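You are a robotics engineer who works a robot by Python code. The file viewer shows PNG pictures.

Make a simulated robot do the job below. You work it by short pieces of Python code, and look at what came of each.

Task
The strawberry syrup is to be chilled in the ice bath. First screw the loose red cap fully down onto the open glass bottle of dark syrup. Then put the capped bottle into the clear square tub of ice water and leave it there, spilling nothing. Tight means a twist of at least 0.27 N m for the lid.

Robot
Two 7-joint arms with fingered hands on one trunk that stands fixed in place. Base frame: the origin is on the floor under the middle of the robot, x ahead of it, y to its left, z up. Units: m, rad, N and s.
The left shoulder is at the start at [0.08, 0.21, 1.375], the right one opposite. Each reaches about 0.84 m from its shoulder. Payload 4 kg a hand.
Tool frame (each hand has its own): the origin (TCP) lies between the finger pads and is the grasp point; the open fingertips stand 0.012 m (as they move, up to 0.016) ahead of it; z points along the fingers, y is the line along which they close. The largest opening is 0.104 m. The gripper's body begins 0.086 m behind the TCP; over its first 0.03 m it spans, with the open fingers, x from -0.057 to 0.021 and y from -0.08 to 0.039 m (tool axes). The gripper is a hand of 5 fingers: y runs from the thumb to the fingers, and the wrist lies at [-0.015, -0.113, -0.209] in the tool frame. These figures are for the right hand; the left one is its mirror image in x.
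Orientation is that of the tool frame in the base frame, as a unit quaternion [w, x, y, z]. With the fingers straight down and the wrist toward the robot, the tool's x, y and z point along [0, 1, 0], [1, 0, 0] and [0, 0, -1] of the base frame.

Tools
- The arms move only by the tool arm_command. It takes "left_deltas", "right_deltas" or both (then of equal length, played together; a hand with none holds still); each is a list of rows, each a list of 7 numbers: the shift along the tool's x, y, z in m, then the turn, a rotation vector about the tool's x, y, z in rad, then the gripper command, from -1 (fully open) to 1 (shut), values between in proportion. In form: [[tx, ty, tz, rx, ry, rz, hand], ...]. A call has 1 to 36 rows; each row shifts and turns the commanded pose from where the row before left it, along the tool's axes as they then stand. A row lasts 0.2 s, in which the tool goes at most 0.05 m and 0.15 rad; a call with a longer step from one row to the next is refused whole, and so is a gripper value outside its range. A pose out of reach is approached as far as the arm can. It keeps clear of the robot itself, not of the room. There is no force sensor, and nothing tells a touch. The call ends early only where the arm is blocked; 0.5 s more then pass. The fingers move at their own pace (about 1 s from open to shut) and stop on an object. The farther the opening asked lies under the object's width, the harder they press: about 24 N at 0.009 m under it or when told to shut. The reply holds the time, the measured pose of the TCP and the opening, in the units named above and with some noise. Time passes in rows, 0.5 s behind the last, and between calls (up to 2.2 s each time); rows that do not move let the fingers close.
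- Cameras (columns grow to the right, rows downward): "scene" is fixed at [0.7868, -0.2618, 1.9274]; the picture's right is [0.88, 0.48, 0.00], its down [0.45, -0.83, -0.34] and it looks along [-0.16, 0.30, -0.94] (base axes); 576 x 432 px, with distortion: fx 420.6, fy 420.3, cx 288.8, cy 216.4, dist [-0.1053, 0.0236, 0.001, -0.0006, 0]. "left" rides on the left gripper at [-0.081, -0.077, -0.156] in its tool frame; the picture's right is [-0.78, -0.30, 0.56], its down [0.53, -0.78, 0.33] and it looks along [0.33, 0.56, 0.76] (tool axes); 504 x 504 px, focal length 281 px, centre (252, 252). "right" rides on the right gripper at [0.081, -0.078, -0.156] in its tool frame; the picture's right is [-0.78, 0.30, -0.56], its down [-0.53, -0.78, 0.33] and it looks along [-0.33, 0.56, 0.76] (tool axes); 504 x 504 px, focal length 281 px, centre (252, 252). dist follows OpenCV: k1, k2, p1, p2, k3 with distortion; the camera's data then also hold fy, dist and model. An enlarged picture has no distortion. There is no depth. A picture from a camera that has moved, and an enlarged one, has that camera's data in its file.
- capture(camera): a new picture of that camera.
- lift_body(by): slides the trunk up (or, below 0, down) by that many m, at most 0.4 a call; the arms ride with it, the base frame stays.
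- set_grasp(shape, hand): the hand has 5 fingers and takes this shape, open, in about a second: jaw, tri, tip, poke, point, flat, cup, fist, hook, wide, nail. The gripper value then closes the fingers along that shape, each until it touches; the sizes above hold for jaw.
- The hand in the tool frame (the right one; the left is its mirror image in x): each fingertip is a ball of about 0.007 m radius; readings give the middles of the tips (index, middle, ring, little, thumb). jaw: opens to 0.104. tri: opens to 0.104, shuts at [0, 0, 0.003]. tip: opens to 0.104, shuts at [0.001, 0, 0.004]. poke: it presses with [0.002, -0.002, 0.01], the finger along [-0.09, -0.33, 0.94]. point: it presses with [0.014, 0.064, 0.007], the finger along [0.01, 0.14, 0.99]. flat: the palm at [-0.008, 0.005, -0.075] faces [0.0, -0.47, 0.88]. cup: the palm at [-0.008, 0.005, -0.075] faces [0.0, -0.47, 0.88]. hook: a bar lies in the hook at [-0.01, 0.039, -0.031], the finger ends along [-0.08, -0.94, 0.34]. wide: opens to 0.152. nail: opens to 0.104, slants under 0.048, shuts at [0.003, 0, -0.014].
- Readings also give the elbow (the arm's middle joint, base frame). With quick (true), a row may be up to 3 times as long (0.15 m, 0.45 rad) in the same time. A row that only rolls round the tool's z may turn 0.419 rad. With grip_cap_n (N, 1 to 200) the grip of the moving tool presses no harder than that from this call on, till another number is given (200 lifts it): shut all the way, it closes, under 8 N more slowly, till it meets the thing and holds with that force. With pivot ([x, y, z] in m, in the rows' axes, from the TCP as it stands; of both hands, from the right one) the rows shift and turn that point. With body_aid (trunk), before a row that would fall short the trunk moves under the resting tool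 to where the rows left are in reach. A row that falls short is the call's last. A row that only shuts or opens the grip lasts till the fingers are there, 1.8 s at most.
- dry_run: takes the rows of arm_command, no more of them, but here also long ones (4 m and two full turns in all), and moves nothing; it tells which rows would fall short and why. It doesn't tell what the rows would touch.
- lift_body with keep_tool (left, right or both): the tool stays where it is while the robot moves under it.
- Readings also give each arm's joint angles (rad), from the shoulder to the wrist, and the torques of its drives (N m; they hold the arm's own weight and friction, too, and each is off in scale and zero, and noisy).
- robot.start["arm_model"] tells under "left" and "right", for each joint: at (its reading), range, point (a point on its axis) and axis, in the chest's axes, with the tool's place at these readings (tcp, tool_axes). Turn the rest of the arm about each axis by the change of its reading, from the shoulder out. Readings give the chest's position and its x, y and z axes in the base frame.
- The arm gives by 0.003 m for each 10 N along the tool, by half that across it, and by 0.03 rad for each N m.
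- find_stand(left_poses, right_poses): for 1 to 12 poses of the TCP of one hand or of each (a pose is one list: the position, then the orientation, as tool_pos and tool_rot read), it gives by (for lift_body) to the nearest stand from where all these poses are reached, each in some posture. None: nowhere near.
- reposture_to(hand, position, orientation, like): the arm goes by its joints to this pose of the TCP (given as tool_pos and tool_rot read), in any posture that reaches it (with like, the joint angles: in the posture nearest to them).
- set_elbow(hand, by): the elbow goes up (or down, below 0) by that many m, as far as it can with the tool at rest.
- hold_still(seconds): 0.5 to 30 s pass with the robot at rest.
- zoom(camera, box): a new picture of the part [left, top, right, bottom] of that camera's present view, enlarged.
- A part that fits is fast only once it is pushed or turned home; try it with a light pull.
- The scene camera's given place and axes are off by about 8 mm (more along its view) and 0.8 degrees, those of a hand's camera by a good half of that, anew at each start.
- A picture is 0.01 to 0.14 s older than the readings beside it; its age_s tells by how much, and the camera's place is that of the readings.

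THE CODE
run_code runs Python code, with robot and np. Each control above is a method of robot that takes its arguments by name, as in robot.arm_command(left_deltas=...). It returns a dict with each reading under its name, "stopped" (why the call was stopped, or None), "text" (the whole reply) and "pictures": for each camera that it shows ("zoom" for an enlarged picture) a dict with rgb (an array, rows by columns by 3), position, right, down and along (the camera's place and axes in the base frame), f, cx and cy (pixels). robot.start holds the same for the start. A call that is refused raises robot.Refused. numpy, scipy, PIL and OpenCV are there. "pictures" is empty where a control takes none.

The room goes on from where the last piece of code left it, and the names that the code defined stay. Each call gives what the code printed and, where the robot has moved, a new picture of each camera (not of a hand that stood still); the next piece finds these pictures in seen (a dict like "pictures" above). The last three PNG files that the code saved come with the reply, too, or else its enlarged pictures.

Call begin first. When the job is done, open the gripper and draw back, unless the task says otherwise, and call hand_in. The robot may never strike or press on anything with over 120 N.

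Request:
begin()

```text
The code runs in /workdir/runs/start0.
clock: 0.0
left_tool_pos: [0.447, 0.0798, 1.3605]
left_tool_rot: [0.0, 0.707, 0.707, -0.001]
left_grip_width: 0.1036
left_shape: jaw
left_fingertips: [[-0.0054, 0.0583, 0.0033], [0.0106, 0.0589, 0.0041], [0.0287, 0.0599, -0.0003], [0.0426, 0.0575, -0.0188], [0.0004, -0.0586, 0.0016]]
left_joint angles: [0.449, 1.747, -0.918, 1.819, 1.234, -1.998, 1.187]
left_joint torques: [0.37, 10.83, 3.39, -1.68, -0.7, 0.38, 0.06]
left_elbow: [0.3402, 0.3535, 1.4163]
right_tool_pos: [0.4665, -0.3091, 1.343]
right_tool_rot: [-0.001, 0.707, 0.707, -0.001]
right_grip_width: 0.1035
right_shape: jaw
right_fingertips: [[0.0062, 0.058, 0.0031], [-0.0108, 0.0588, 0.0038], [-0.0273, 0.0586, 0.0003], [-0.0433, 0.0571, -0.0187], [0.0001, -0.0589, 0.002]]
right_joint angles: [0.962, 1.401, -0.621, 1.798, 1.126, -1.986, 0.45]
right_joint torques: [0.21, 11.54, 4.51, -0.07, -0.47, 0.9, 0.07]
right_elbow: [0.2376, -0.4605, 1.307]
trunk travel left (down, up): [-0.75, 0.09]
chest position: [0.0031, -0.0013, 1.3728]
chest axes: [[1.0, -0.0002, -0.0027], [0.0002, 1.0, 0.0006], [0.0027, -0.0006, 1.0]]
at 0 s; pictures: scene, right, left
```

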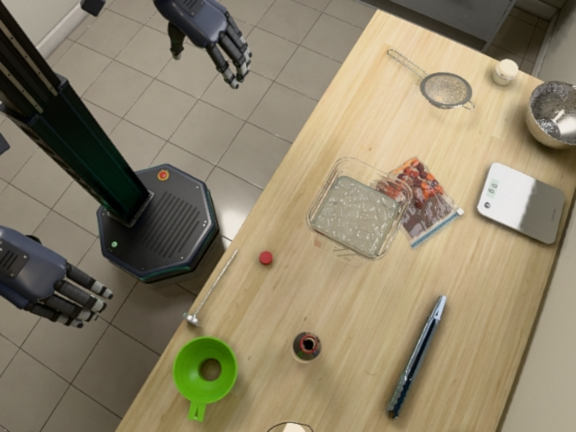

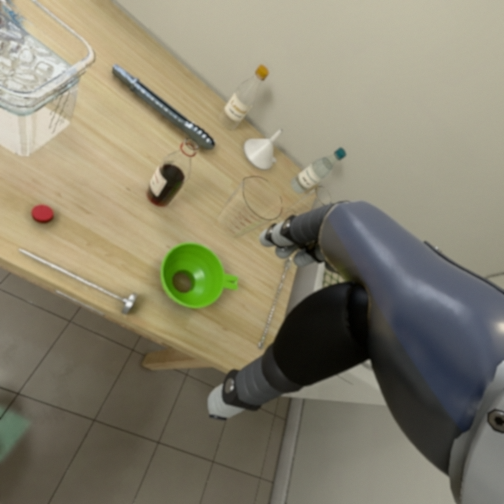

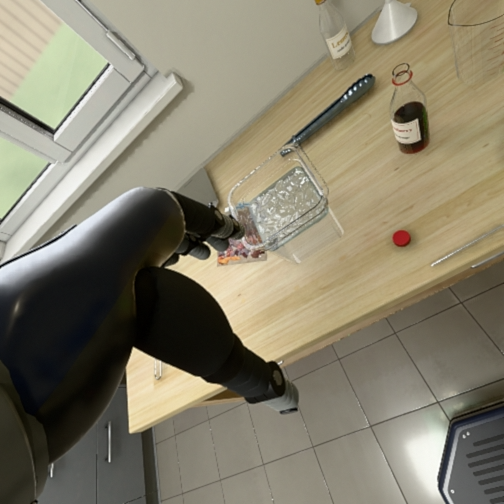

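```python
import numpy as np, cv2
from PIL import Image
from scipy.spatial.transform import Rotation as R
S=robot.start
print(S.keys())
for k,v in S['pictures'].items():
    print(k,{kk:(vv if kk!='rgb' else vv.shape) for kk,vv in v.items()})
print(S['arm_model'])
P0=S['pictures']
z1=robot.zoom(camera='scene',box=[230,230,374,374]); Z1=z1['pictures']['zoom']
print({kk:(vv if kk!='rgb' else vv.shape) for kk,vv in Z1.items()})
z2=robot.zoom(camera='right',box=[10,110,230,330]); Z2=z2['pictures']['zoom']
z3=robot.zoom(camera='left',box=[290,50,500,260]); Z3=z3['pictures']['zoom']
```

```text
dict_keys(['stopped', 'text', 'clock', 'left_tool_pos', 'left_tool_rot', 'left_grip_width', 'left_shape', 'left_fingertips', 'left_joint angles', 'left_joint torques', 'left_elbow', 'right_tool_pos', 'right_tool_rot', 'right_grip_width', 'right_shape', 'right_fingertips', 'right_joint angles', 'right_joint torques', 'right_elbow', 'trunk travel left (down, up)', 'chest position', 'chest axes', 'pictures', 'arm_model'])
scene {'position': array([ 0.7868, -0.2618,  1.9274]), 'right': array([0.8793, 0.4762, 0.    ]), 'down': array([ 0.4479, -0.827 , -0.3398]), 'along': array([-0.1618,  0.2988, -0.9405]), 'f': 420.6, 'cx': 288.8, 'cy': 216.4, 'fy': 420.3, 'dist': array([-0.1053,  0.0236,  0.001 , -0.0006,  0.    ]), 'model': 'radial', 'age_s': 0.061, 'rgb': (432, 576, 3)}
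right {'position': array([ 0.3889, -0.2274,  1.4981]), 'right': array([ 0.2956, -0.7769,  0.5559]), 'down': array([-0.7776, -0.5337, -0.3324]), 'along': array([ 0.5549, -0.334 , -0.762 ]), 'f': 280.9, 'cx': 252.0, 'cy': 252.0, 'age_s': 0.04, 'rgb': (504, 504, 3)}
left {'position': array([ 0.3698, -0.0018,  1.5166]), 'right': array([-0.2955, -0.7768, -0.5562]), 'down': array([-0.7792,  0.5328, -0.33  ]), 'along': array([ 0.5527,  0.3359, -0.7627]), 'f': 280.9, 'cx': 252.0, 'cy': 252.0, 'age_s': 0.045, 'rgb': (504, 504, 3)}
{'left': {'at': [0.44872, 1.7476, -0.91752, 1.81898, 1.23325, -1.99893, 1.18665], 'range': [[-1.8675, 1.8675], [-1.15192, 2.16421], [-2.56563, 2.56563], [0.03491, 2.56563], [-2.86234, 2.86234], [-2.00713, 2.00713], [-3.00197, 3.00197]], 'point': [[0.0762, 0.2109, 0.0702], [0.0763, 0.2109, 0.0002], [0.1561, 0.2493, 0.0162], [0.3374, 0.3543, 0.0416], [0.321, 0.2688, 0.0868], [0.3254, 0.0968, 0.1964], [0.3677, 0.0968, 0.1406]], 'axis': [[-0.0027, 0.0006, 1.0], [0.4338, -0.901, 0.0017], [-0.8865, -0.4272, -0.1779], [0.3916, -0.4875, -0.7804], [-0.0213, 0.8431, -0.5374], [-0.7384, -0.3756, -0.5601], [-0.6044, 0.0002, 0.7967]], 'slides': [False, False, False, False, False, False, False], 'tcp': [0.4395, 0.0817, -0.0125], 'tool_axes': [[-0.0007, 1.0, -0.0007], [1.0, 0.0007, 0.0032], [0.0032, -0.0007, -1.0]]}, 'right': {'at': [0.9615, 1.4022, -0.62064, 1.79821, 1.12661, -1.98671, 0.4496], 'range': [[-1.8675, 1.8675], [-1.15192, 2.16421], [-2.56563, 2.56563], [0.03491, 2.56563], [-2.86234, 2.86234], [-2.00713, 2.00713], [-3.00197, 3.00197]], 'point': [[0.0762, -0.2091, 0.0704], [0.0763, -0.2091, 0.0004], [0.1272, -0.2819, -0.0145], [0.2347, -0.4561, -0.0654], [0.2607, -0.4031, 0.0129], [0.3446, -0.322, 0.1802], [0.3869, -0.322, 0.1245]], 'axis': [[0.0027, -0.0006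, -1.0], [-0.8201, -0.5723, -0.0018], [0.5646, -0.8085, -0.1658], [-0.6128, -0.5452, 0.572], [0.4113, 0.398, 0.82], [0.3459, -0.9005, 0.2635], [0.6052, -0.0005, -0.7961]], 'slides': [False, False, False, False, False, False, False], 'tcp': [0.4589, -0.3071, -0.0285], 'tool_axes': [[0.0001, 1.0, -0.0005], [1.0, -0.0001, 0.0043], [0.0043, -0.0005, -1.0]]}}
{'position': array([ 0.7868, -0.2618,  1.9274]), 'right': array([0.8793, 0.4762, 0.    ]), 'down': array([ 0.4479, -0.827 , -0.3398]), 'along': array([-0.1618,  0.2988, -0.9405]), 'f': 1245.4, 'cx': 247.7, 'cy': -40.4, 'age_s': 0.061, 'rgb': (435, 576, 3)}
at 0 s; pictures: 002_zoom.png, 003_zoom.png, 004_zoom.png
```

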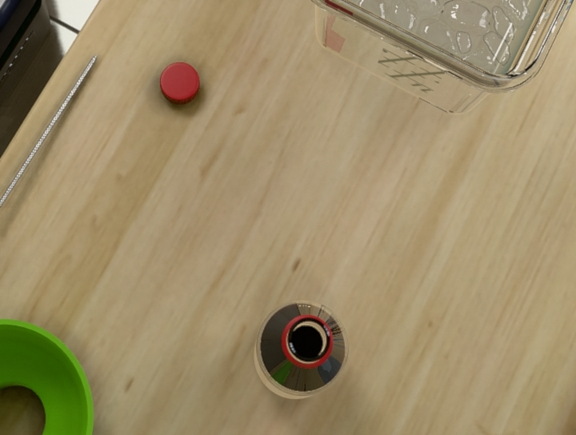

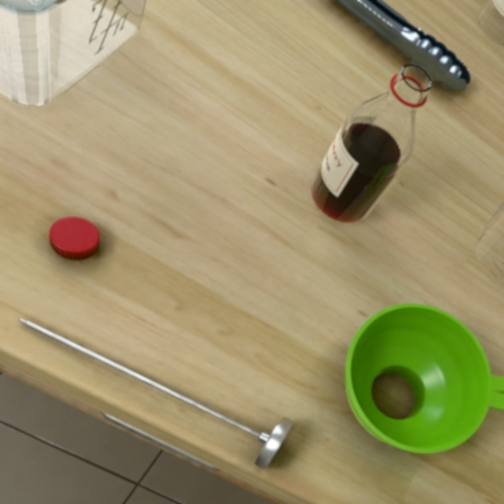

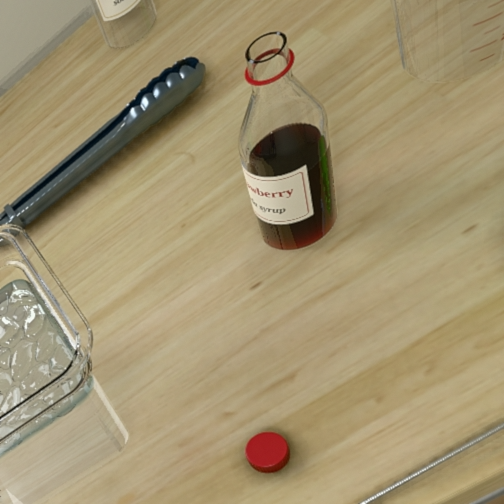

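```python
def ray(P,u,v):
    x=(u-P['cx'])/P['f']; y=(v-P['cy'])/P.get('fy',P['f'])
    if 'dist' in P and P['dist'] is not None:
        K=np.array([[P['f'],0,P['cx']],[0,P.get('fy',P['f']),P['cy']],[0,0,1]])
        x,y=cv2.undistortPoints(np.array([[[u,v]]],float),K,np.array(P['dist']))[0,0]
    d=np.array(P['along'])+x*np.array(P['right'])+y*np.array(P['down'])
    return np.array(P['position']),d/np.linalg.norm(d)
def proj(P,p):
    q=np.array(p)-P['position']; z=q@P['along']; x=q@P['right']/z; y=q@P['down']/z
    if 'dist' in P and P['dist'] is not None:
        k1,k2,p1,p2,k3=P['dist']; r2=x*x+y*y; s=1+k1*r2+k2*r2*r2+k3*r2**3
        x,y=x*s+2*p1*x*y+p2*(r2+2*x*x), y*s+p1*(r2+2*y*y)+2*p2*x*y
    return np.array([P['cx']+P['f']*x,P['cy']+P.get('fy',P['f'])*y])
def tri(*obs):
    A=np.zeros((3,3));b=np.zeros(3);rs=[]
    for P,u,v in obs:
        o,d=ray(P,u,v); M=np.eye(3)-np.outer(d,d); A+=M;b+=M@o;rs.append((o,M))
    p=np.linalg.solve(A,b)
    return p.round(4),[round(float(np.linalg.norm(M@(p-o))),4) for o,M in rs]
def onz(P,u,v,z):
    o,d=ray(P,u,v); return (o+d*(z-o[2])/d[2]).round(4)
print('cap top',tri((Z1,180,81),(Z2,75,234),(Z3,267.5,449)))
print('mouth',tri((Z1,309,341),(Z2,416,78),(Z3,266.5,47)))
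print('ring',tri((Z1,307,341),(Z2,409,91),(Z3,269,67)))
print('probe tip',tri((Z1,95,57),(Z2,22,321)))
za=robot.zoom(camera='left',box=[360,55,450,160])['pictures']['zoom']
zb=robot.zoom(camera='left',box=[200,130,370,290])['pictures']['zoom']
zc=robot.zoom(camera='scene',box=[290,140,480,280])['pictures']['zoom']
```

```text
cap top (array([ 0.6165, -0.0632,  0.9238]), [0.0008, 0.0015, 0.0023])
mouth (array([ 0.8022, -0.2069,  1.1077]), [0.0011, 0.0029, 0.0036])
ring (array([ 0.8017, -0.2067,  1.0912]), [0.0012, 0.0029, 0.0039])
probe tip (array([ 0.5405, -0.0773,  0.912 ]), [0.0, 0.0])
at 0 s; pictures: 005_zoom.png, 006_zoom.png, 007_zoom.png
```

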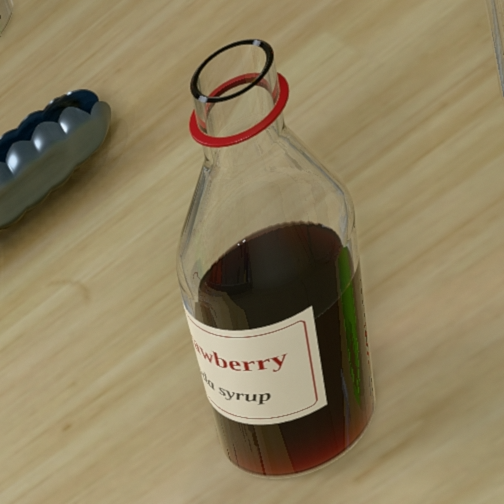

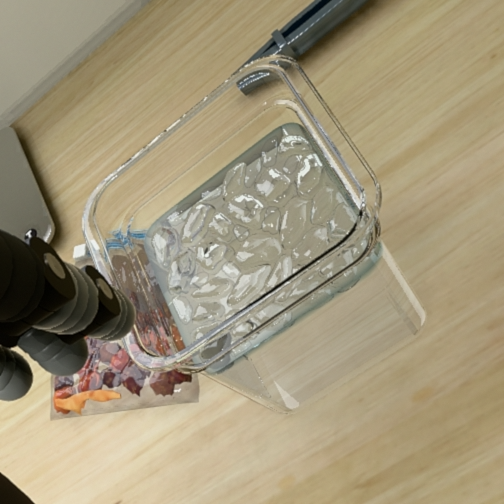

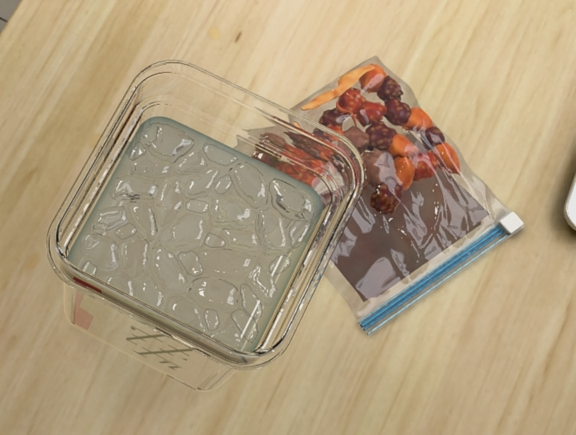

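```python
print('tub rim')
for a,b in [((283,57),(270,365)),((381,205),(50,262)),((160,370),(160,61)),((88,205),(360,160))]:
    print(tri((zb,*a),(zc,*b)))
print('water',tri((zb,292,124),(zc,252,352)),tri((zb,147,232),(zc,318,190)))
AM=S['arm_model']
CH0=np.array(S['chest position'])
def fk(h,q,full=False):
    m=AM[h]; T=np.eye(4); pts=[];axs=[]
    for i in range(7):
        a=np.array(m['axis'][i]);a=a/np.linalg.norm(a);p=np.array(m['point'][i])
        pts.append(T[:3,:3]@p+T[:3,3]);axs.append(T[:3,:3]@a)
        Rm=R.from_rotvec(a*(q[i]-m['at'][i])).as_matrix()
        Ti=np.eye(4);Ti[:3,:3]=Rm;Ti[:3,3]=p-Rm@p
        T=T@Ti
    pos=T[:3,:3]@np.array(m['tcp'])+T[:3,3]; Rt=T[:3,:3]@np.array(m['tool_axes']).T
    return (pos,Rt,np.array(pts),np.array(axs)) if full else (pos,Rt)
def ik(h,p,Rt,q0,cz=1.3728,it=80,margin=0.03):
    rng=np.array(AM[h]['range']);lo=rng[:,0]+margin;hi=rng[:,1]-margin
    q=np.clip(np.array(q0,float),lo,hi); pc=np.array(p)-np.array([CH0[0],CH0[1],cz])
    for k in range(it):
        pos,Rc,pts,axs=fk(h,q,True)
        e=np.r_[pc-pos,0.3*R.from_matrix(Rt@Rc.T).as_rotvec()]
        if np.linalg.norm(e)<3e-4: break
        J=np.vstack([np.cross(axs,pos-pts).T,0.3*axs.T])
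        free=np.ones(7,bool)
        for _ in range(3):
            Jf=J*free; dq=Jf.T@np.linalg.solve(Jf@Jf.T+1e-4*np.eye(6),e)
            bad=((q<=lo+1e-6)&(dq<0))|((q>=hi-1e-6)&(dq>0))
            if not bad.any():break
            free&=~bad
        n=np.abs(dq).max()
        if n>0.3:dq*=0.3/n
        q=np.clip(q+dq,lo,hi)
    return q,np.linalg.norm(e)
RD=np.array([[0,1,0],[1,0,0],[0,0,-1.]]).T
def Rz(d): return R.from_euler('z',d,degrees=True).as_matrix()
def Rx(d): return R.from_euler('x',d,degrees=True).as_matrix()
def Ry(d): return R.from_euler('y',d,degrees=True).as_matrix()
def down(yaw): return Rz(yaw)@RD
def quat(M):
    x,y,z,w=R.from_matrix(M).as_quat(); return [float(w),float(x),float(y),float(z)]
def mat(q): return R.from_quat([q[1],q[2],q[3],q[0]]).as_matrix()
import time;t=time.time()
for h,p in [('left',(0.6165,-0.063,0.925)),('right',(0.6165,-0.063,0.925)),('left',(0.6,-0.05,1.11)),('left',(0.58,0.0,1.11)),('right',(0.6,-0.15,1.11)),('right',(0.8,-0.207,1.11)),('left',(0.76,0.03,1.11))]:
    for cz in [1.46,1.37,1.25,1.15,1.05]:
        ok=[]
        for sg in (1,-1):
            q=AM[h]['at']
            for yaw in range(0,sg*181,sg*15):
                qq,e=ik(h,p,down(yaw),q,cz,it=40)
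                if e<1e-3: ok.append(yaw);q=qq
        print(h,p,cz,sorted(set(ok)))
print(time.time()-t)
```

```text
tub rim
(array([0.853 , 0.0088, 1.0861]), [0.0042, 0.0042])
(array([0.6858, 0.0052, 1.0937]), [0.0003, 0.0003])
(array([0.6836, 0.185 , 1.088 ]), [0.0035, 0.0035])
(array([0.8487, 0.1843, 1.093 ]), [0.0013, 0.0013])
water (array([0.8418, 0.0295, 1.0367]), [0.0024, 0.0024]) (array([0.8332, 0.1672, 1.0472]), [0.0014, 0.0014])
left (0.6165, -0.063, 0.925) 1.46 [-45, -30, -15, 0]
left (0.6165, -0.063, 0.925) 1.37 [-75, -60, -45, -30, -15, 0, 15, 30]
left (0.6165, -0.063, 0.925) 1.25 [-90, -75, -60, -45, -30, -15, 0, 15, 30, 45]
left (0.6165, -0.063, 0.925) 1.15 [-90, -75, -60, -45, -30, -15, 0, 15, 30, 45, 60]
left (0.6165, -0.063, 0.925) 1.05 [-90, -75, -60, -45, -30, -15, 0, 15, 30, 45, 60]
right (0.6165, -0.063, 0.925) 1.46 [-45, -30, -15, 0, 15, 30, 45, 60]
right (0.6165, -0.063, 0.925) 1.37 [-60, -45, -30, -15, 0, 15, 30, 45, 60, 75]
right (0.6165, -0.063, 0.925) 1.25 [-90, -75, -60, -45, -30, -15, 0, 15, 30, 45, 60, 75, 90, 105]
right (0.6165, -0.063, 0.925) 1.15 [-90, -75, -60, -45, -30, -15, 0, 15, 30, 45, 60, 75, 90, 105]
right (0.6165, -0.063, 0.925) 1.05 [-90, -75, -60, -45, -30, -15, 0, 15, 30, 45, 60, 75, 90, 105]
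left (0.6, -0.05, 1.11) 1.46 [-90, -75, -60, -45, -30, -15, 0, 15, 30, 45, 60]
left (0.6, -0.05, 1.11) 1.37 [-105, -90, -75, -60, -45, -30, -15, 0, 15, 30, 45, 60]
left (0.6, -0.05, 1.11) 1.25 [-105, -90, -75, -60, -45, -30, -15, 0, 15, 30, 45, 60]
left (0.6, -0.05, 1.11) 1.15 [-90, -75, -60, -45, -30, -15, 0, 15, 30, 45, 60]
left (0.6, -0.05, 1.11) 1.05 [-75, -60, -45, -30, -15, 0, 15, 30]
left (0.58, 0.0, 1.11) 1.46 [-120, -105, -90, -75, -60, -45, -30, -15, 0, 15, 30, 45, 60, 75]
left (0.58, 0.0, 1.11) 1.37 [-120, -105, -90, -75, -60, -45, -30, -15, 0, 15, 30, 45, 60, 75, 90]
left (0.58, 0.0, 1.11) 1.25 [-120, -105, -90, -75, -60, -45, -30, -15, 0, 15, 30, 45, 60, 75, 90]
left (0.58, 0.0, 1.11) 1.15 [-105, -90, -75, -60, -45, -30, -15, 0, 15, 30, 45, 60, 75]
left (0.58, 0.0, 1.11) 1.05 [-90, -75, -60, -45, -30, -15, 0, 15, 30, 45, 60]
right (0.6, -0.15, 1.11) 1.46 [-105, -90, -75, -60, -45, -30, -15, 0, 15, 30, 45, 60, 75, 90, 105]
right (0.6, -0.15, 1.11) 1.37 [-120, -105, -90, -75, -60, -45, -30, -15, 0, 15, 30, 45, 60, 75, 90, 105, 120]
right (0.6, -0.15, 1.11) 1.25 [-105, -90, -75, -60, -45, -30, -15, 0, 15, 30, 45, 60, 75, 90, 105, 120]
right (0.6, -0.15, 1.11) 1.15 [-90, -75, -60, -45, -30, -15, 0, 15, 30, 45, 60, 75, 90, 105]
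right (0.6, -0.15, 1.11) 1.05 [-45, -30, -15, 0, 15, 30, 45, 60, 75]
right (0.8, -0.207, 1.11) 1.46 []
right (0.8, -0.207, 1.11) 1.37 []
right (0.8, -0.207, 1.11) 1.25 []
right (0.8, -0.207, 1.11) 1.15 []
right (0.8, -0.207, 1.11) 1.05 []
left (0.76, 0.03, 1.11) 1.46 []
left (0.76, 0.03, 1.11) 1.37 [-15, 0]
left (0.76, 0.03, 1.11) 1.25 [-15, 0]
left (0.76, 0.03, 1.11) 1.15 []
left (0.76, 0.03, 1.11) 1.05 []
38.6026725769043
at 0 s; pictures: none, as the robot has not moved
```

```python
sc=P0['scene'];rc=P0['right'];lc=P0['left']
print('edge',onz(sc,378,10,.91),onz(sc,262,190,.91),onz(sc,116,431,.91))
print('funnel rim',tri((Z2,418,378),(sc,205,368)),'bottom',tri((Z2,396,393),(sc,210,369)))
print('dial',tri((Z2,274,442),(sc,192,319)))
print('jug rim',tri((rc,261,197),(lc,487,0)), onz(rc,237,222,.91))
print('tongs',onz(sc,443,297,.92),onz(sc,393,416,.92))
def side(a,t):
    a=np.radians(a);t=np.radians(t)
    z=np.array([np.cos(a)*np.cos(t),np.sin(a)*np.cos(t),-np.sin(t)]);y=np.array([np.sin(a),-np.cos(a),0]);return np.c_[np.cross(y,z),y,z]
np.set_printoptions(precision=4,suppress=True,linewidth=160)
for cz in [1.37,1.28]:
  for t in [0,15]:
    for a in [15,30,45]:
        out=[]
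        for p in [(0.802,-0.207,1.0),(0.595,-0.06,1.0)]:
            q,e=ik('right',p,side(a,t),[0.5,0.5,0,1.2,0,0,0],cz)
            pos,Rc,pts,axs=fk('right',q,True)
            out.append((round(e,4),q.round(2),(pts[3]+[0,0,cz]).round(2)))
        print(cz,t,a,out)
for a,t in [(30,15)]:
    print(robot.find_stand(right_poses=[[0.802,-0.207,1.0]+quat(side(a,t)),[0.595,-0.06,1.0]+quat(side(a,t))],left_poses=[[0.6165,-0.063,0.92]+quat(down(-40)),[0.595,-0.06,1.1]+quat(down(55)),[0.595,-0.06,1.1]+quat(down(-95)),[0.765,0.095,1.1]+quat(down(-10)),[0.765,0.095,1.31]+quat(down(-10))])['text'])
```

```text
edge [0.5268 0.8277 0.91  ] [0.5145 0.0929 0.91  ] [ 0.5145 -0.5757  0.91  ]
funnel rim (array([ 0.6316, -0.3497,  0.984 ]), [0.0015, 0.0015]) bottom (array([ 0.6334, -0.3509,  0.9271]), [0.0019, 0.0019])
dial (array([ 0.5393, -0.2767,  0.9362]), [0.0006, 0.0006])
jug rim (array([ 0.8673, -0.3962,  1.05  ]), [0.0038, 0.0038]) [ 0.8728 -0.4106  0.91  ]
tongs [1.0409 0.0537 0.92  ] [ 1.0433 -0.2471  0.92  ]
1.37 0 15 [(np.float64(0.0251), array([-0.13,  0.89,  0.42,  0.06,  0.34,  0.73,  0.98]), array([ 0.29, -0.17,  1.17])), (np.float64(0.0), array([-1.33,  0.53,  1.42,  0.91,  0.41,  0.78,  0.73]), array([ 0.09, -0.06,  1.11]))]
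1.37 0 30 [(np.float64(0.0185), array([ 0.02,  0.87, -0.34,  0.06,  0.55,  0.62,  1.38]), array([ 0.29, -0.22,  1.16])), (np.float64(0.0001), array([-1.42,  0.42,  1.53,  1.07,  0.04,  0.49,  1.12]), array([ 0.08, -0.09,  1.1 ]))]
1.37 0 45 [(np.float64(0.0277), array([ 0.16,  0.92, -1.48,  0.06,  1.09,  0.63,  1.84]), array([ 0.31, -0.27,  1.19])), (np.float64(0.0), array([-0.18,  0.1 , -0.12,  1.12,  0.43,  0.38,  1.18]), array([ 0.09, -0.21,  1.07]))]
1.37 15 15 [(np.float64(0.0001), array([-0.16,  0.95,  0.88,  0.09,  0.18,  0.56,  0.58]), array([ 0.31, -0.16,  1.19])), (np.float64(0.0), array([-1.41,  0.82,  1.85,  1.13,  0.09,  0.47,  0.54]), array([0.09, 0.01, 1.17]))]
1.37 15 30 [(np.float64(0.0), array([0.  , 0.84, 0.01, 0.27, 0.48, 0.28, 0.96]), array([ 0.29, -0.21,  1.16])), (np.float64(0.0), array([-1.49,  0.64,  1.8 ,  1.28, -0.36,  0.16,  1.11]), array([ 0.07, -0.03,  1.13]))]
1.37 15 45 [(np.float64(0.0015), array([ 0.11,  0.95,  0.37,  0.06,  2.13, -0.42, -1.16]), array([ 0.31, -0.23,  1.18])), (np.float64(0.0001), array([-0.73,  0.08,  0.49,  1.33, -1.28, -0.13,  2.67]), array([ 0.08, -0.2 ,  1.07]))]
1.28 0 15 [(np.float64(0.0), array([-0.28,  0.84,  0.65,  0.45,  0.37,  0.51,  0.77]), array([ 0.28, -0.14,  1.07])), (np.float64(0.0), array([-1.51,  0.77,  1.73,  1.27,  0.15,  0.52,  0.69]), array([0.07, 0.  , 1.07]))]
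1.28 0 30 [(np.float64(0.0), array([ 0.07,  0.76, -0.2 ,  0.54,  0.68,  0.32,  1.06]), array([ 0.27, -0.23,  1.05])), (np.float64(0.0), array([-1.5 ,  0.76,  1.89,  1.41, -0.98,  0.34,  1.77]), array([0.07, 0.  , 1.07]))]
1.28 0 45 [(np.float64(0.0), array([ 0.07,  0.83,  0.24,  0.41,  2.18, -0.45, -0.85]), array([ 0.29, -0.22,  1.07])), (np.float64(0.0), array([-1.5 ,  0.33,  1.57,  1.46, -1.37,  0.2 ,  2.6 ]), array([ 0.06, -0.11,  1.  ]))]
1.28 15 15 [(np.float64(0.0002), array([-0.49,  1.02,  1.38,  0.67,  0.03,  0.21,  0.35]), array([ 0.29, -0.07,  1.12])), (np.float64(0.0), array([-1.45,  1.1 ,  1.96,  1.42, -0.25,  0.3 ,  0.61]), array([0.09, 0.06, 1.15]))]
1.28 15 30 [(np.float64(0.0002), array([-0.29,  0.82,  0.77,  0.75,  0.28, -0.1 ,  0.58]), array([ 0.27, -0.14,  1.06])), (np.float64(0.0002), array([-1.57,  0.53,  1.56,  1.56, -1.15, -0.26,  2.05]), array([ 0.06, -0.06,  1.02]))]
1.28 15 45 [(np.float64(0.0003), array([ 0.07,  0.8 ,  0.16,  0.65,  1.14, -0.3 ,  0.11]), array([ 0.28, -0.22,  1.06])), (np.float64(0.0001), array([-0.56,  0.09,  0.3 ,  1.61, -0.41, -0.37,  1.8 ]), array([ 0.08, -0.2 ,  0.98]))]
by: None
at 0 s; pictures: scene
```

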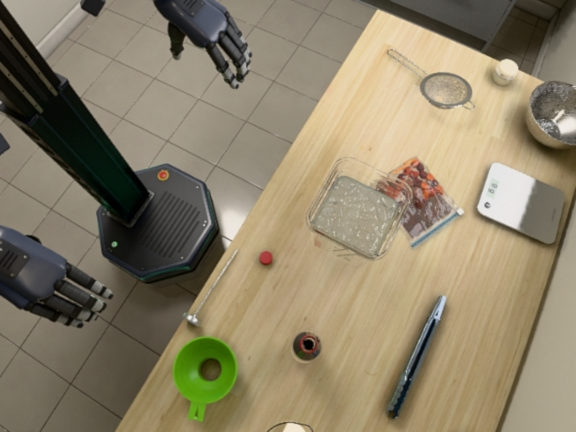

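```python
for nm,p in [('cap',[0.6165,-0.063,0.92]+quat(down(-40))),('s55',[0.595,-0.06,1.1]+quat(down(55))),('s40',[0.595,-0.06,1.1]+quat(down(40))),('s-95',[0.595,-0.06,1.1]+quat(down(-95))),('tub',[0.765,0.095,1.1]+quat(down(-10))),('tubhi',[0.765,0.095,1.31]+quat(down(-10))),('tub2',[0.755,0.1,1.1]+quat(down(-10)))]:
    print(nm,robot.find_stand(left_poses=[p])['text'].replace('\n',' '))
ST={'r':S}
def upd(r):
    if 'left_tool_pos' in r: ST['r']=r
    if r.get('stopped'): print('STOPPED',r['stopped'])
    return r
def pose(h,r=None):
    r=r or ST['r']; return np.array(r[h+'_tool_pos']),mat(r[h+'_tool_rot'])
G={'left':-1.0,'right':-1.0}
def mkrows(p0,R0,p1,R1,g,step=0.03,astep=0.1,ease=True,nmin=1):
    p0=np.array(p0,float);p1=np.array(p1,float)
    rv=R.from_matrix(R0.T@R1).as_rotvec()
    n=max(nmin,int(np.ceil(max(np.linalg.norm(p1-p0)/step,np.linalg.norm(rv)/astep)*(1.5 if ease else 1))))
    s=np.linspace(0,1,n+1)
    if ease: s=3*s**2-2*s**3
    rows=[]
    for i in range(n):
        Ri=R0@R.from_rotvec(rv*s[i]).as_matrix(); ds=s[i+1]-s[i]
        rows.append([float(x) for x in np.r_[Ri.T@(p1-p0)*ds,rv*ds,g]])
    return rows
def play(h,rows,**kw):
    for i in range(0,len(rows),36):
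        r=upd(robot.arm_command(**{h+'_deltas':rows[i:i+36]},**kw))
        if r.get('stopped'): break
    G[h]=rows[-1][6]
    return r
def show(h,r=None):
    r=r or ST['r'];p,M=pose(h,r)
    print(h,'pos',p,'z',M[:,2].round(3),'y',M[:,1].round(3),'w',r[h+'_grip_width'],'q',r[h+'_joint angles'],'elb',r[h+'_elbow'],'chest',r['chest position'][2],'t',r['clock'])
def go(h,p1,R1=None,g=None,dry=False,step=0.03,astep=0.1,ease=True,nmin=1,**kw):
    p0,R0=pose(h); R1=R0 if R1 is None else R1; g=G[h] if g is None else g
    rows=mkrows(p0,R0,p1,R1,g,step,astep,ease,nmin)
    if dry:
        print(robot.dry_run(**{h+'_deltas':rows})['text']);return
    r=play(h,rows,**kw); show(h); return r
def rel(h,d,g=None,step=0.01,**kw):
    p0,R0=pose(h); g=G[h] if g is None else g
    r=play(h,mkrows(p0,R0,p0+np.array(d),R0,g,step),**kw); show(h); return r
def grip(h,g,n=1,**kw):
    r=play(h,[[0,0,0,0,0,0,g]]*n,**kw); print(h,'w',r[h+'_grip_width'],r[h+'_fingertips']); return r
r=upd(robot.set_grasp(shape='tri',hand='left'));print(r['left_fingertips'])
for g in [0,0.36]:
    r=grip('left',g)
print(r['text'])
```

```text
cap by: -0.2
s55 by: 0.0
s40 by: 0.0
s-95 by: 0.0
tub by: None
tubhi by: None
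tub2 by: None
[[-0.0093, 0.0581, 0.0033], [0.0094, 0.0589, 0.0033], [0.0247, -0.0077, -0.0491], [0.0373, -0.0084, -0.0569], [0.0004, -0.0586, 0.0016]]
left w 0.0514 [[-0.0093, 0.0335, 0.0036], [0.0085, 0.0327, 0.004], [0.0247, -0.0069, -0.0547], [0.0371, -0.0073, -0.0621], [-0.0007, -0.0346, 0.0034]]
left w 0.0306 [[-0.0075, 0.0219, 0.0038], [0.0089, 0.0215, 0.0027], [0.0251, -0.007, -0.0564], [0.0356, -0.0082, -0.0632], [-0.0003, -0.0218, 0.0025]]
clock: 4.2
left_tool_pos: [0.4456, 0.082, 1.3607]
left_tool_rot: [-0.002, 0.707, 0.707, -0.001]
left_grip_width: 0.0306
left_shape: tri
left_fingertips: [[-0.0075, 0.0219, 0.0038], [0.0089, 0.0215, 0.0027], [0.0251, -0.007, -0.0564], [0.0356, -0.0082, -0.0632], [-0.0003, -0.0218, 0.0025]]
left_joint angles: [0.452, 1.747, -0.913, 1.82, 1.236, -2.002, 1.185]
left_joint torques: [0.37, 10.71, 3.38, -1.69, -0.67, 0.38, 0.06]
left_elbow: [0.3407, 0.3528, 1.4154]
right_tool_pos: [0.4661, -0.3087, 1.3433]
right_tool_rot: [-0.001, 0.707, 0.707, 0.0]
right_grip_width: 0.1035
right_shape: jaw
right_fingertips: [[0.0062, 0.058, 0.0031], [-0.0108, 0.0588, 0.0038], [-0.0273, 0.0586, 0.0003], [-0.0433, 0.0571, -0.0187], [0.0001, -0.0589, 0.002]]
right_joint angles: [0.962, 1.403, -0.62, 1.798, 1.127, -1.988, 0.452]
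right_joint torques: [0.33, 11.85, 4.52, -0.17, -0.48, 0.92, 0.11]
right_elbow: [0.2376, -0.4605, 1.307]
left joints allow a turn about the tool's z of: [2.443, -0.175]
trunk travel left (down, up): [-0.75, 0.09]
chest position: [0.003, -0.0013, 1.3728]
chest axes: [[1.0, 0.0, -0.0026], [0.0, 1.0, 0.0007], [0.0026, -0.0007, 1.0]]
at 4 s; pictures: scene, left
```

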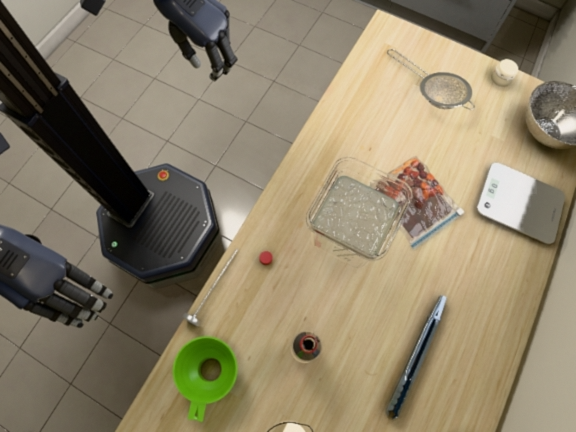

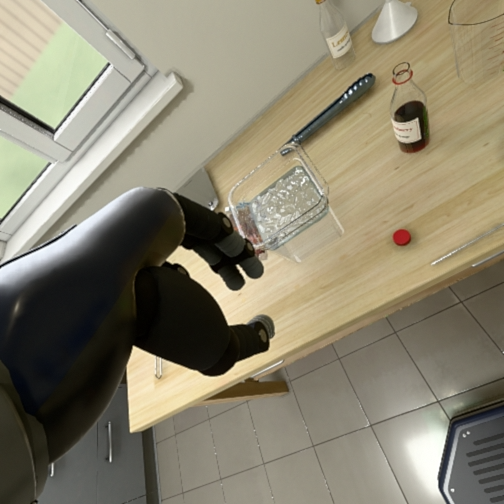

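```python
r=upd(robot.lift_body(by=-0.1)); show('left'); show('right')
LV=[]
def snap(cam,box=None):
    r=robot.capture(camera=cam) if box is None else robot.zoom(camera=cam,box=[int(round(b)) for b in box])
    P=r['pictures'][cam if box is None else 'zoom']; 
    return P
LV.append(snap('left')); RV=[snap('right')]
go('left',[0.58,-0.03,1.17],down(-30),g=-0.2,dry=True)
go('left',[0.58,-0.03,1.17],down(-30),g=-0.2)
LV.append(snap('left'))
print(robot.capture(camera='left').keys())
```

```text
left pos [0.445  0.0804 1.2604] z [-0.004  0.001 -1.   ] y [ 1.     0.    -0.004] w 0.0317 q [0.45, 1.754, -0.913, 1.819, 1.241, -2.004, 1.189] elb [0.3404, 0.3507, 1.3187] chest 1.2736 t 6.0
right pos [ 0.4671 -0.3089  1.244 ] z [-0.001  0.001 -1.   ] y [ 1.     0.    -0.001] w 0.1035 q [0.96, 1.407, -0.621, 1.796, 1.129, -1.988, 0.452] elb [0.2409, -0.4571, 1.2106] chest 1.2736 t 6.0
every row is in reach
left fingertips at the last pose, as now bent (base frame): [[0.597, -0.048, 1.167], [0.606, -0.034, 1.167], [0.587, -0.004, 1.226], [0.591, 0.006, 1.233], [0.56, -0.018, 1.168]]
left pos [ 0.5802 -0.0288  1.1701] z [ 0.003  0.002 -1.   ] y [ 0.87  -0.494  0.002] w 0.0631 q [0.225, 1.595, -1.192, 1.307, 1.159, -1.381, 0.52] elb [0.3694, 0.2949, 1.272] chest 1.2706 t 8.3
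dict_keys(['stopped', 'text', 'taken', 'pictures'])
at 8 s; pictures: scene, right, left
```

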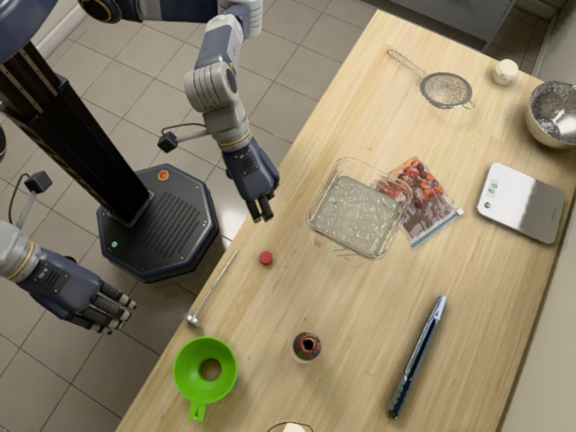

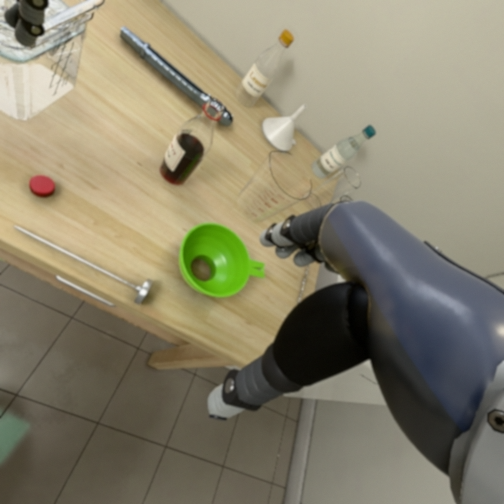

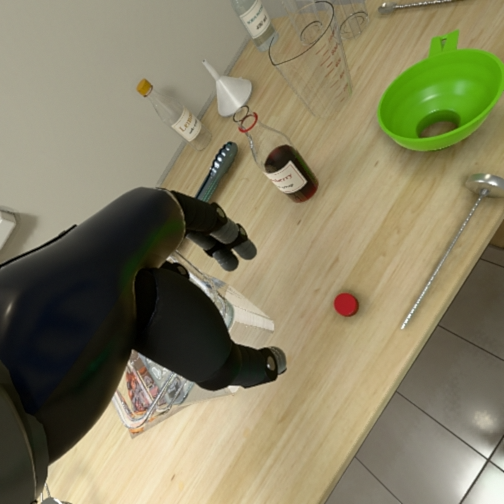

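```python
CAP=np.array([0.6165,-0.063,0.92]); RING=np.array([0.8017,-0.2067,1.091])
def zoomat(cam,p,half,P=None):
    P=P or snap(cam); u,v=proj(P,p); H,W=P['rgb'].shape[:2]
    if not(0<u<W and 0<v<H): return None
    u=np.clip(u,half,W-half);v=np.clip(v,half,H-half)
    return snap(cam,[u-half,v-half,u+half,v+half])
OBS=[]
def collect(cam):
    P=snap(cam); o={'cam':cam,'full':P,'pose':pose(cam),'cap':zoomat(cam,CAP,45,P),'ring':zoomat(cam,RING,45,P)}
    OBS.append(o); return o
collect('left'); collect('right')
for p,yaw in [([0.56,-0.03,1.10],10),([0.57,-0.07,1.10],-70),([0.60,-0.06,1.02],-65),([0.6165,-0.063,0.98],-40)]:
    go('left',p,down(yaw)); collect('left')
def sheet(ims,name,cols=3,size=400):
    ims=[i for i in ims if i is not None]
    rows=(len(ims)+cols-1)//cols; out=Image.new('RGB',(cols*size,rows*size))
    for k,i in enumerate(ims):
        a=i['rgb'] if isinstance(i,dict) else i
        out.paste(Image.fromarray(np.asarray(a,np.uint8)).resize((size,size),Image.LANCZOS),((k%cols)*size,(k//cols)*size))
    out.save(name)
sheet([o['cap'] for o in OBS],'caps.png'); sheet([o['ring'] for o in OBS],'rings.png')
```

```text
left pos [ 0.5621 -0.0309  1.099 ] z [ 0.003 -0.003 -1.   ] y [0.987 0.163 0.003] w 0.0631 q [0.086, 1.548, -1.382, 1.375, 0.866, -1.637, 1.368] elb [0.373, 0.253, 1.2561] chest 1.266 t 11.0
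left pos [ 0.5681 -0.07    1.0999] z [-0.004 -0.003 -1.   ] y [ 0.348 -0.937  0.001] w 0.0631 q [0.154, 1.431, -1.162, 1.1, 1.468, -1.251, -0.349] elb [0.3713, 0.2687, 1.2208] chest 1.2691 t 15.6
left pos [ 0.6009 -0.0596  1.0216] z [-0.003 -0.003 -1.   ] y [ 0.416 -0.909  0.001] w 0.0631 q [0.148, 1.333, -1.244, 0.983, 1.44, -1.1, -0.414] elb [0.3643, 0.271, 1.1868] chest 1.2619 t 17.0
left pos [ 0.6164 -0.064   0.9805] z [-0.001  0.006 -1.   ] y [ 0.77  -0.639 -0.005] w 0.0631 q [0.129, 1.288, -1.377, 1.056, 1.079, -0.965, 0.246] elb [0.3619, 0.2654, 1.178] chest 1.2647 t 18.8
at 19 s; pictures: scene, left, caps.png, rings.png
```

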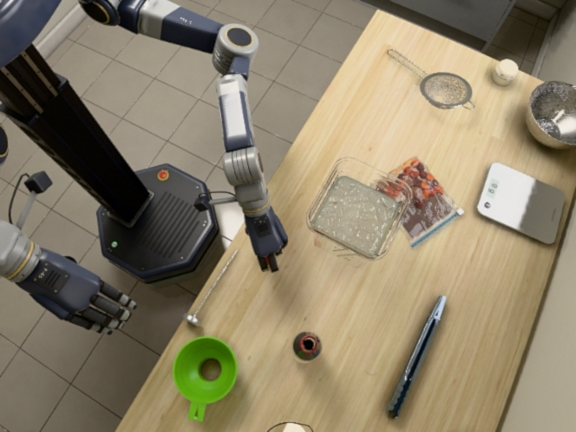

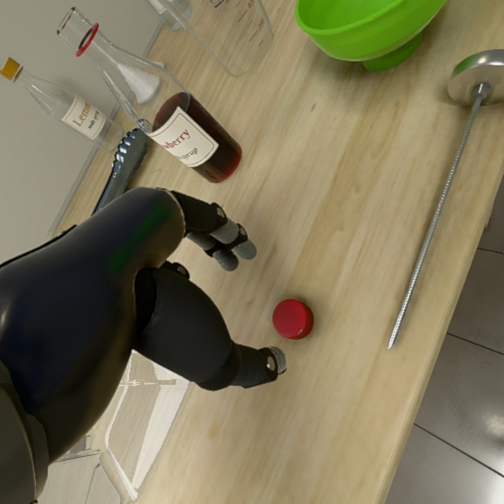

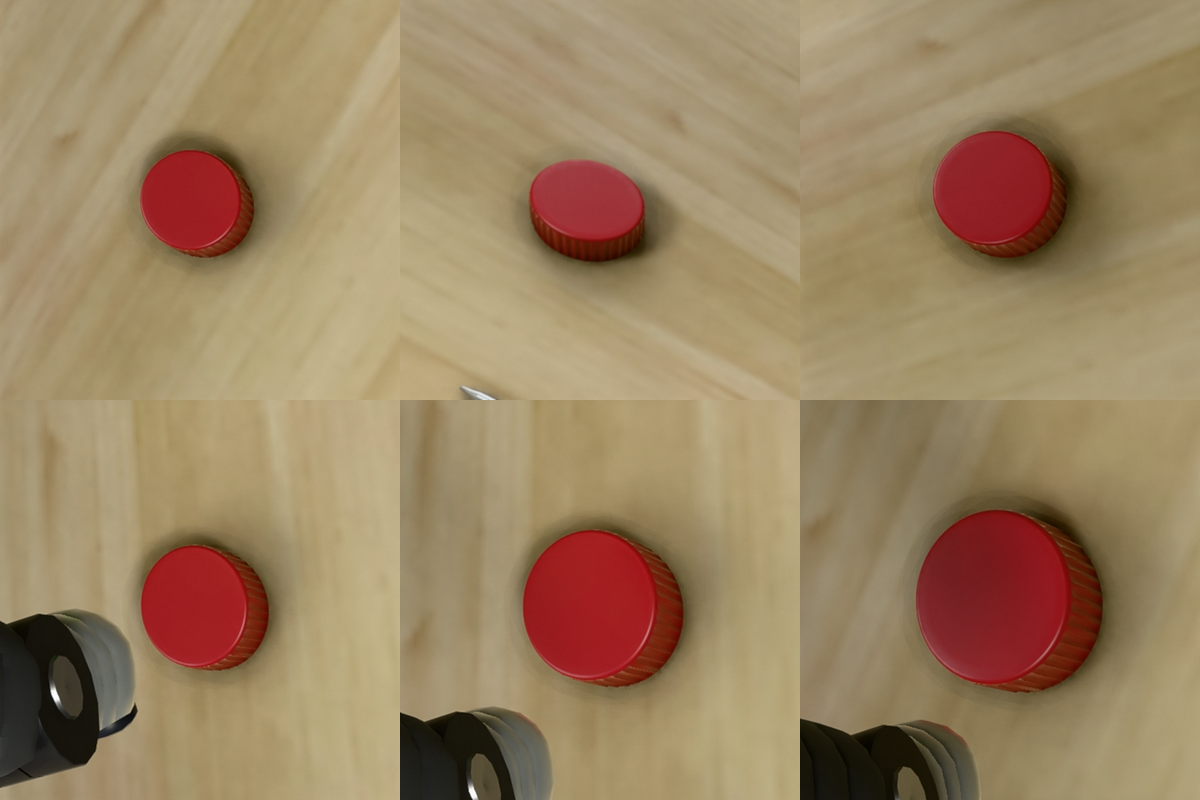

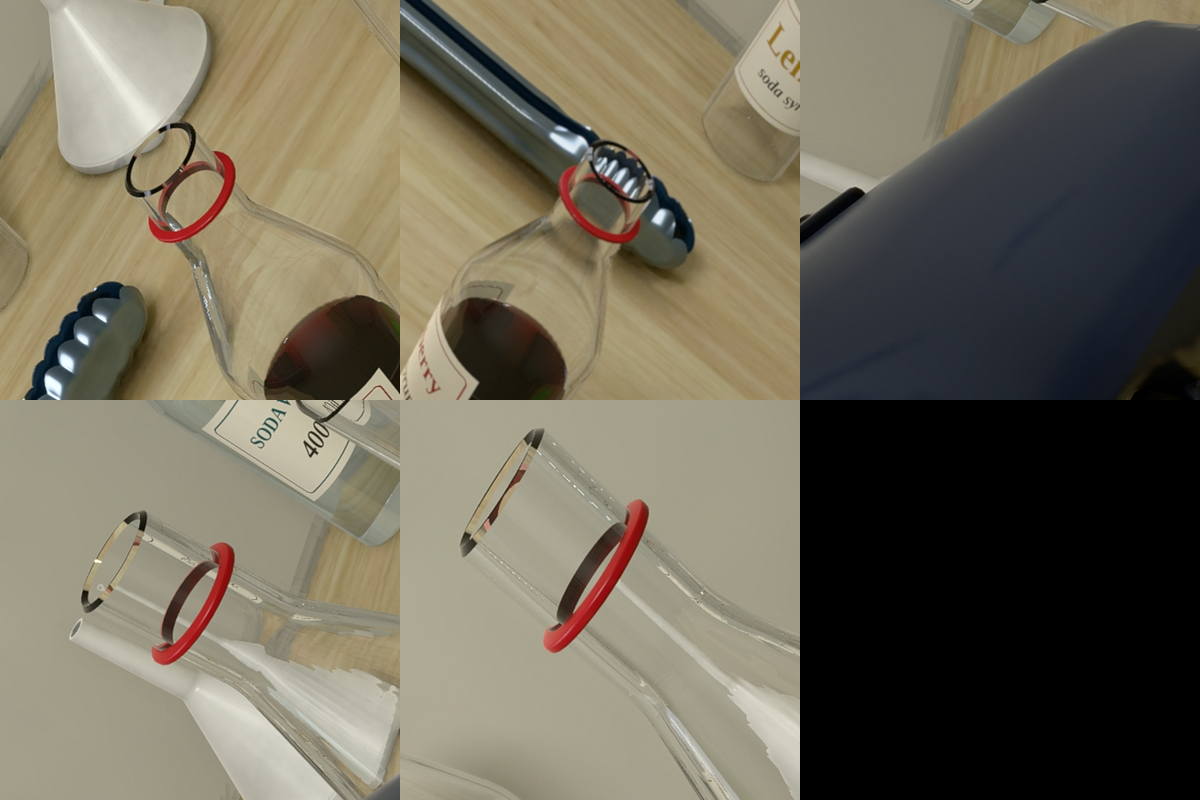

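```python
from scipy.optimize import least_squares
def redmask(P,thr=0.5):
    a=cv2.GaussianBlur(P['rgb'].astype(np.float32),(0,0),1.0)
    m=((a[...,1]<thr*a[...,0])&(a[...,0]>45)).astype(np.uint8)
    return m
def hull_of(P,near,thr=0.55):
    m=redmask(P,thr); m=cv2.morphologyEx(m,cv2.MORPH_CLOSE,np.ones((5,5),np.uint8))
    n,lab,st,cen=cv2.connectedComponentsWithStats(m)
    c=[(np.linalg.norm(cen[i]-near),i) for i in range(1,n) if st[i,4]>300]
    i=min(c)[1]; pts=np.argwhere(lab==i)[:,::-1].astype(np.float32)
    return cv2.convexHull(pts)[:,0]
TH=np.linspace(0,2*np.pi,24,endpoint=False); DIRS=np.c_[np.cos(TH),np.sin(TH)]
CT=np.linspace(0,2*np.pi,90,endpoint=False)
def circ(c,r,M=np.eye(3)): return np.array(c)+r*(np.outer(np.cos(CT),M[:,0])+np.outer(np.sin(CT),M[:,1]))
def camM(P): 
    M=np.c_[P['right'],P['down'],P['along']]; U,_,Vt=np.linalg.svd(M); return U@Vt
def corr(P,c):
    M=camM(P); M2=M@R.from_rotvec(c[:3]).as_matrix(); Q=dict(P)
    Q['position']=np.array(P['position'])+M@c[3:6]; Q['right'],Q['down'],Q['along']=M2.T; return Q
def projN(P,pts):
    q=(np.array(pts)-P['position'])@np.c_[P['right'],P['down'],P['along']]
    return np.c_[P['cx']+P['f']*q[:,0]/q[:,2],P['cy']+P.get('fy',P['f'])*q[:,1]/q[:,2]]
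def capmodel(c,r,h,M=np.eye(3)):
    c=np.array(c);n=M[:,2]
    return np.vstack([circ(c,r-0.0008,M),circ(c-0.0008*n,r,M),circ(c-h*n,r,M)])
def ringmodel(c,r):
    c=np.array(c);return np.vstack([circ(c+[0,0,.0014],r-.001),circ(c,r),circ(c-[0,0,.0014],r-.001)])
data=[]
for k,o in enumerate(OBS):
    data.append((o['cam'],'cap',o['cap'],hull_of(o['cap'],proj(o['cap'],CAP))))
    if k in (0,1,3,4): data.append((o['cam'],'ring',o['ring'],hull_of(o['ring'],proj(o['ring'],RING),0.45)))
data+= [('left','cap',Z3,hull_of(Z3,proj(Z3,CAP))),('right','cap',Z2,hull_of(Z2,proj(Z2,CAP))),('left','ring',za,hull_of(za,proj(za,RING),.45)),('right','ring',Z2,hull_of(Z2,proj(Z2,RING),.45)),('scene','cap',Z1,hull_of(Z1,proj(Z1,CAP))),('scene','ring',Z1,hull_of(Z1,proj(Z1,RING),.45))]
def res(x,verbose=False):
    C={'left':x[0:6],'right':x[6:12],'scene':x[12:18]}; out=[]
    for k,(cam,w,P,H) in enumerate(data):
        Q=corr(P,C[cam]); uv=projN(Q,capmodel(x[18:21],x[21],x[22]) if w=='cap' else ringmodel(x[23:26],x[26]))
        e=((uv@DIRS.T).max(0)-(H@DIRS.T).max(0)-0.5)/P['f']
        sh=2*(e@DIRS)/len(TH); shape=e-DIRS@sh
        out+=[sh/(0.002 if cam!='scene' else 0.0005),shape/0.0012]
        if verbose: print(cam,w,(sh*1000).round(1),(shape.std()*1000).round(2))
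    out+=[x[0:3]/.005,x[3:6]/.003,x[6:9]/.005,x[9:12]/.003,x[12:15]/.009,x[15:18]/.007]
    return np.concatenate(out)
x0=np.r_[np.zeros(18),0.6165,-0.063,0.924,0.0165,0.014,RING,0.0167]
sol=least_squares(res,x0,x_scale=0.001); x=sol.x; res(x,True)
sd=np.sqrt(np.diag(np.linalg.inv(sol.jac.T@sol.jac)))
print(x[:18].reshape(3,6));print(x[18:]);print(sd[:18].reshape(3,6),sd[18:])
CC={'left':x[0:6],'right':x[6:12],'scene':x[12:18]}
```

```text
Traceback (most recent call last):
  File "code8", line 32, in <module>
    if k in (0,1,3,4): data.append((o['cam'],'ring',o['ring'],hull_of(o['ring'],proj(o['ring'],RING),0.45)))
                                                              ~~~~~~~^^^^^^^^^^^^^^^^^^^^^^^^^^^^^^^^^^^^^
  File "code8", line 11, in hull_of
    i=min(c)[1]; pts=np.argwhere(lab==i)[:,::-1].astype(np.float32)
      ~~~^^^
ValueError: min() iterable argument is empty
at 19 s; pictures: none, as the robot has not moved
```

```python
ims=[]
for k,o in enumerate(OBS):
    for w in('cap','ring'):
        if o[w] is None: continue
        a=o[w]['rgb'].copy(); m=redmask(o[w],0.55); a[m>0]=(a[m>0]*0.4+np.array([0,150,150])).astype(np.uint8); ims.append(a)
sheet(ims,'m.png',4,300)
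print([ (o['ring'] is None) for o in OBS])
```

```text
[False, False, True, False, False, False]
at 19 s; pictures: m.png
```

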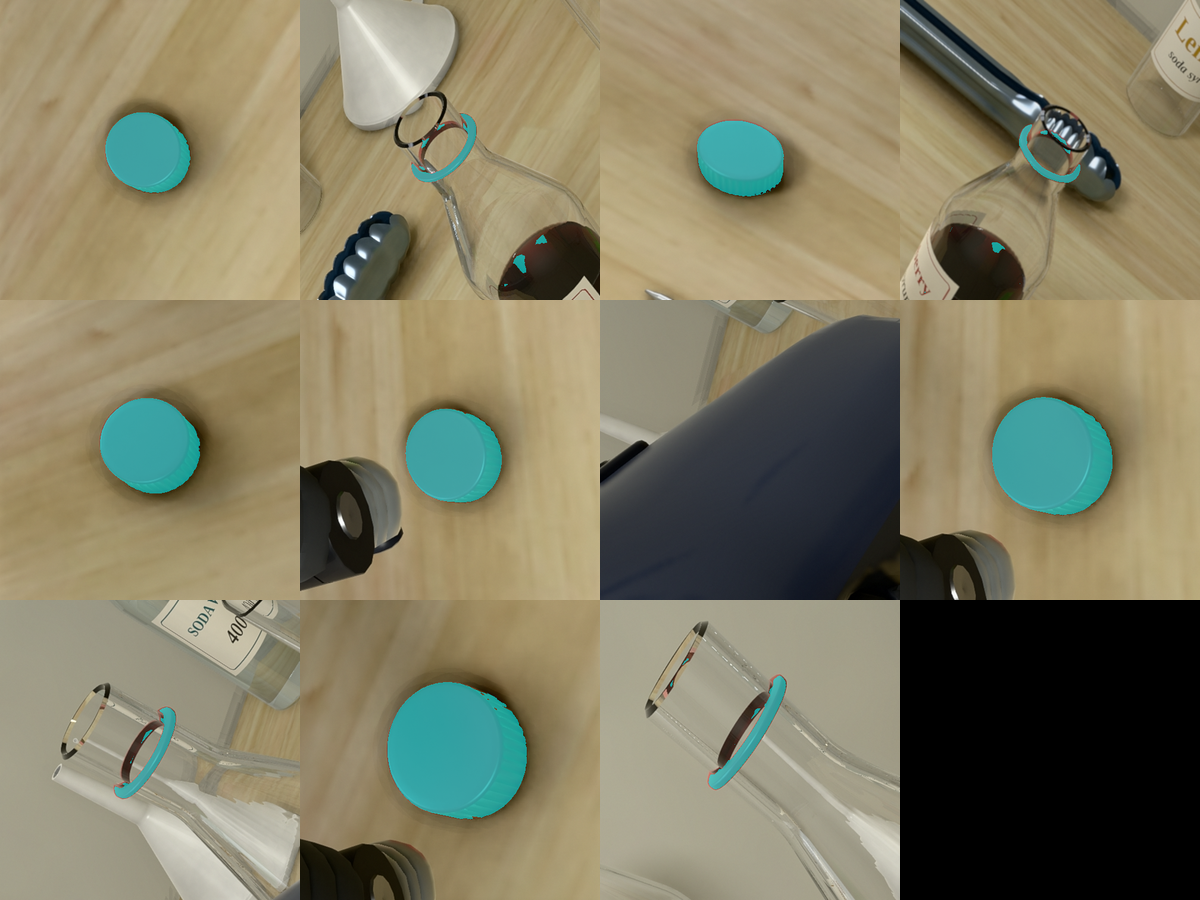

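```python
data=[]
for k,o in enumerate(OBS):
    data.append((o['cam'],'cap',o['cap'],hull_of(o['cap'],proj(o['cap'],CAP))))
    if k in (0,1,4,5): data.append((o['cam'],'ring',o['ring'],hull_of(o['ring'],proj(o['ring'],RING),0.55)))
data+= [('left','cap',Z3,hull_of(Z3,proj(Z3,CAP))),('right','cap',Z2,hull_of(Z2,proj(Z2,CAP))),('left','ring',za,hull_of(za,proj(za,RING),.55)),('scene','cap',Z1,hull_of(Z1,proj(Z1,CAP))),('scene','ring',Z1,hull_of(Z1,proj(Z1,RING),.55))]
def ringsel(P,c):
    d=proj(P,np.array(c)-[0,0,0.01])-proj(P,c); d/=np.linalg.norm(d)
    return DIRS@d>-0.15
def res(x,verbose=False):
    C={'left':x[0:6],'right':x[6:12],'scene':x[12:18]}; out=[]
    for k,(cam,w,P,H) in enumerate(data):
        Q=corr(P,C[cam]); uv=projN(Q,capmodel(x[18:21],x[21],x[22]) if w=='cap' else ringmodel(x[23:26],x[26]))
        e=((uv@DIRS.T).max(0)-(H@DIRS.T).max(0)-0.5)/P['f']
        s=ringsel(P,RING) if (w=='ring' and cam!='scene') else np.ones(len(TH),bool)
        D=DIRS[s];e=e[s]
        sh=np.linalg.lstsq(D,e,rcond=None)[0]; shape=e-D@sh
        out+=[sh/(0.0025 if cam!='scene' else 0.0005),shape/0.002]
        if verbose: print(cam,w,(sh*1000).round(1),(shape.std()*1000).round(2))
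    out+=[x[0:3]/.005,x[3:6]/.003,x[6:9]/.005,x[9:12]/.003,x[12:15]/.009,x[15:18]/.007]
    return np.concatenate(out)
x0=np.r_[np.zeros(18),0.6165,-0.063,0.924,0.0165,0.014,RING,0.0167]
sol=least_squares(res,x0,x_scale=0.001); x=sol.x; res(x,True)
sd=np.sqrt(np.diag(np.linalg.inv(sol.jac.T@sol.jac)))
print(x[:18].reshape(3,6));print(x[18:]);print(sd[:18].reshape(3,6),sd[18:])
CC={'left':x[0:6],'right':x[6:12],'scene':x[12:18]}
```

```text
left cap [-1.1 -1. ] 0.29
left ring [-0.6 -0.1] 0.29
right cap [ 0.6 -0.1] 0.19
right ring [-0.2 -0.2] 0.41
left cap [1.2 0.9] 0.25
left cap [-0.3 -0.8] 0.27
left cap [ 1.9 -0.3] 0.23
left ring [ 0.9 -0.3] 0.56
left cap [-1.9  1. ] 0.34
left ring [-0.9  0.5] 0.74
left cap [0.3 0.2] 0.41
right cap [0.1 0. ] 0.42
left ring [1.1 0.3] 0.28
scene cap [-0.  -0.1] 0.27
scene ring [0.  0.1] 0.31
[[ 0.0028  0.0026  0.0017 -0.0006  0.0027  0.0019]
 [ 0.002  -0.0002  0.0008  0.0011 -0.0013 -0.0015]
 [ 0.002   0.0021 -0.      0.0032  0.0029  0.0005]]
[ 0.6195 -0.0609  0.9198  0.0163  0.0149  0.8052 -0.2059  1.0897  0.0165]
[[0.0028 0.0023 0.003  0.0017 0.0013 0.0019]
 [0.004  0.0034 0.0036 0.0022 0.0022 0.0023]
 [0.005  0.0046 0.0068 0.005  0.0051 0.0052]] [0.0009 0.0008 0.0032 0.0001 0.0007 0.0015 0.0013 0.0025 0.0001]
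at 19 s; pictures: none, as the robot has not moved
```

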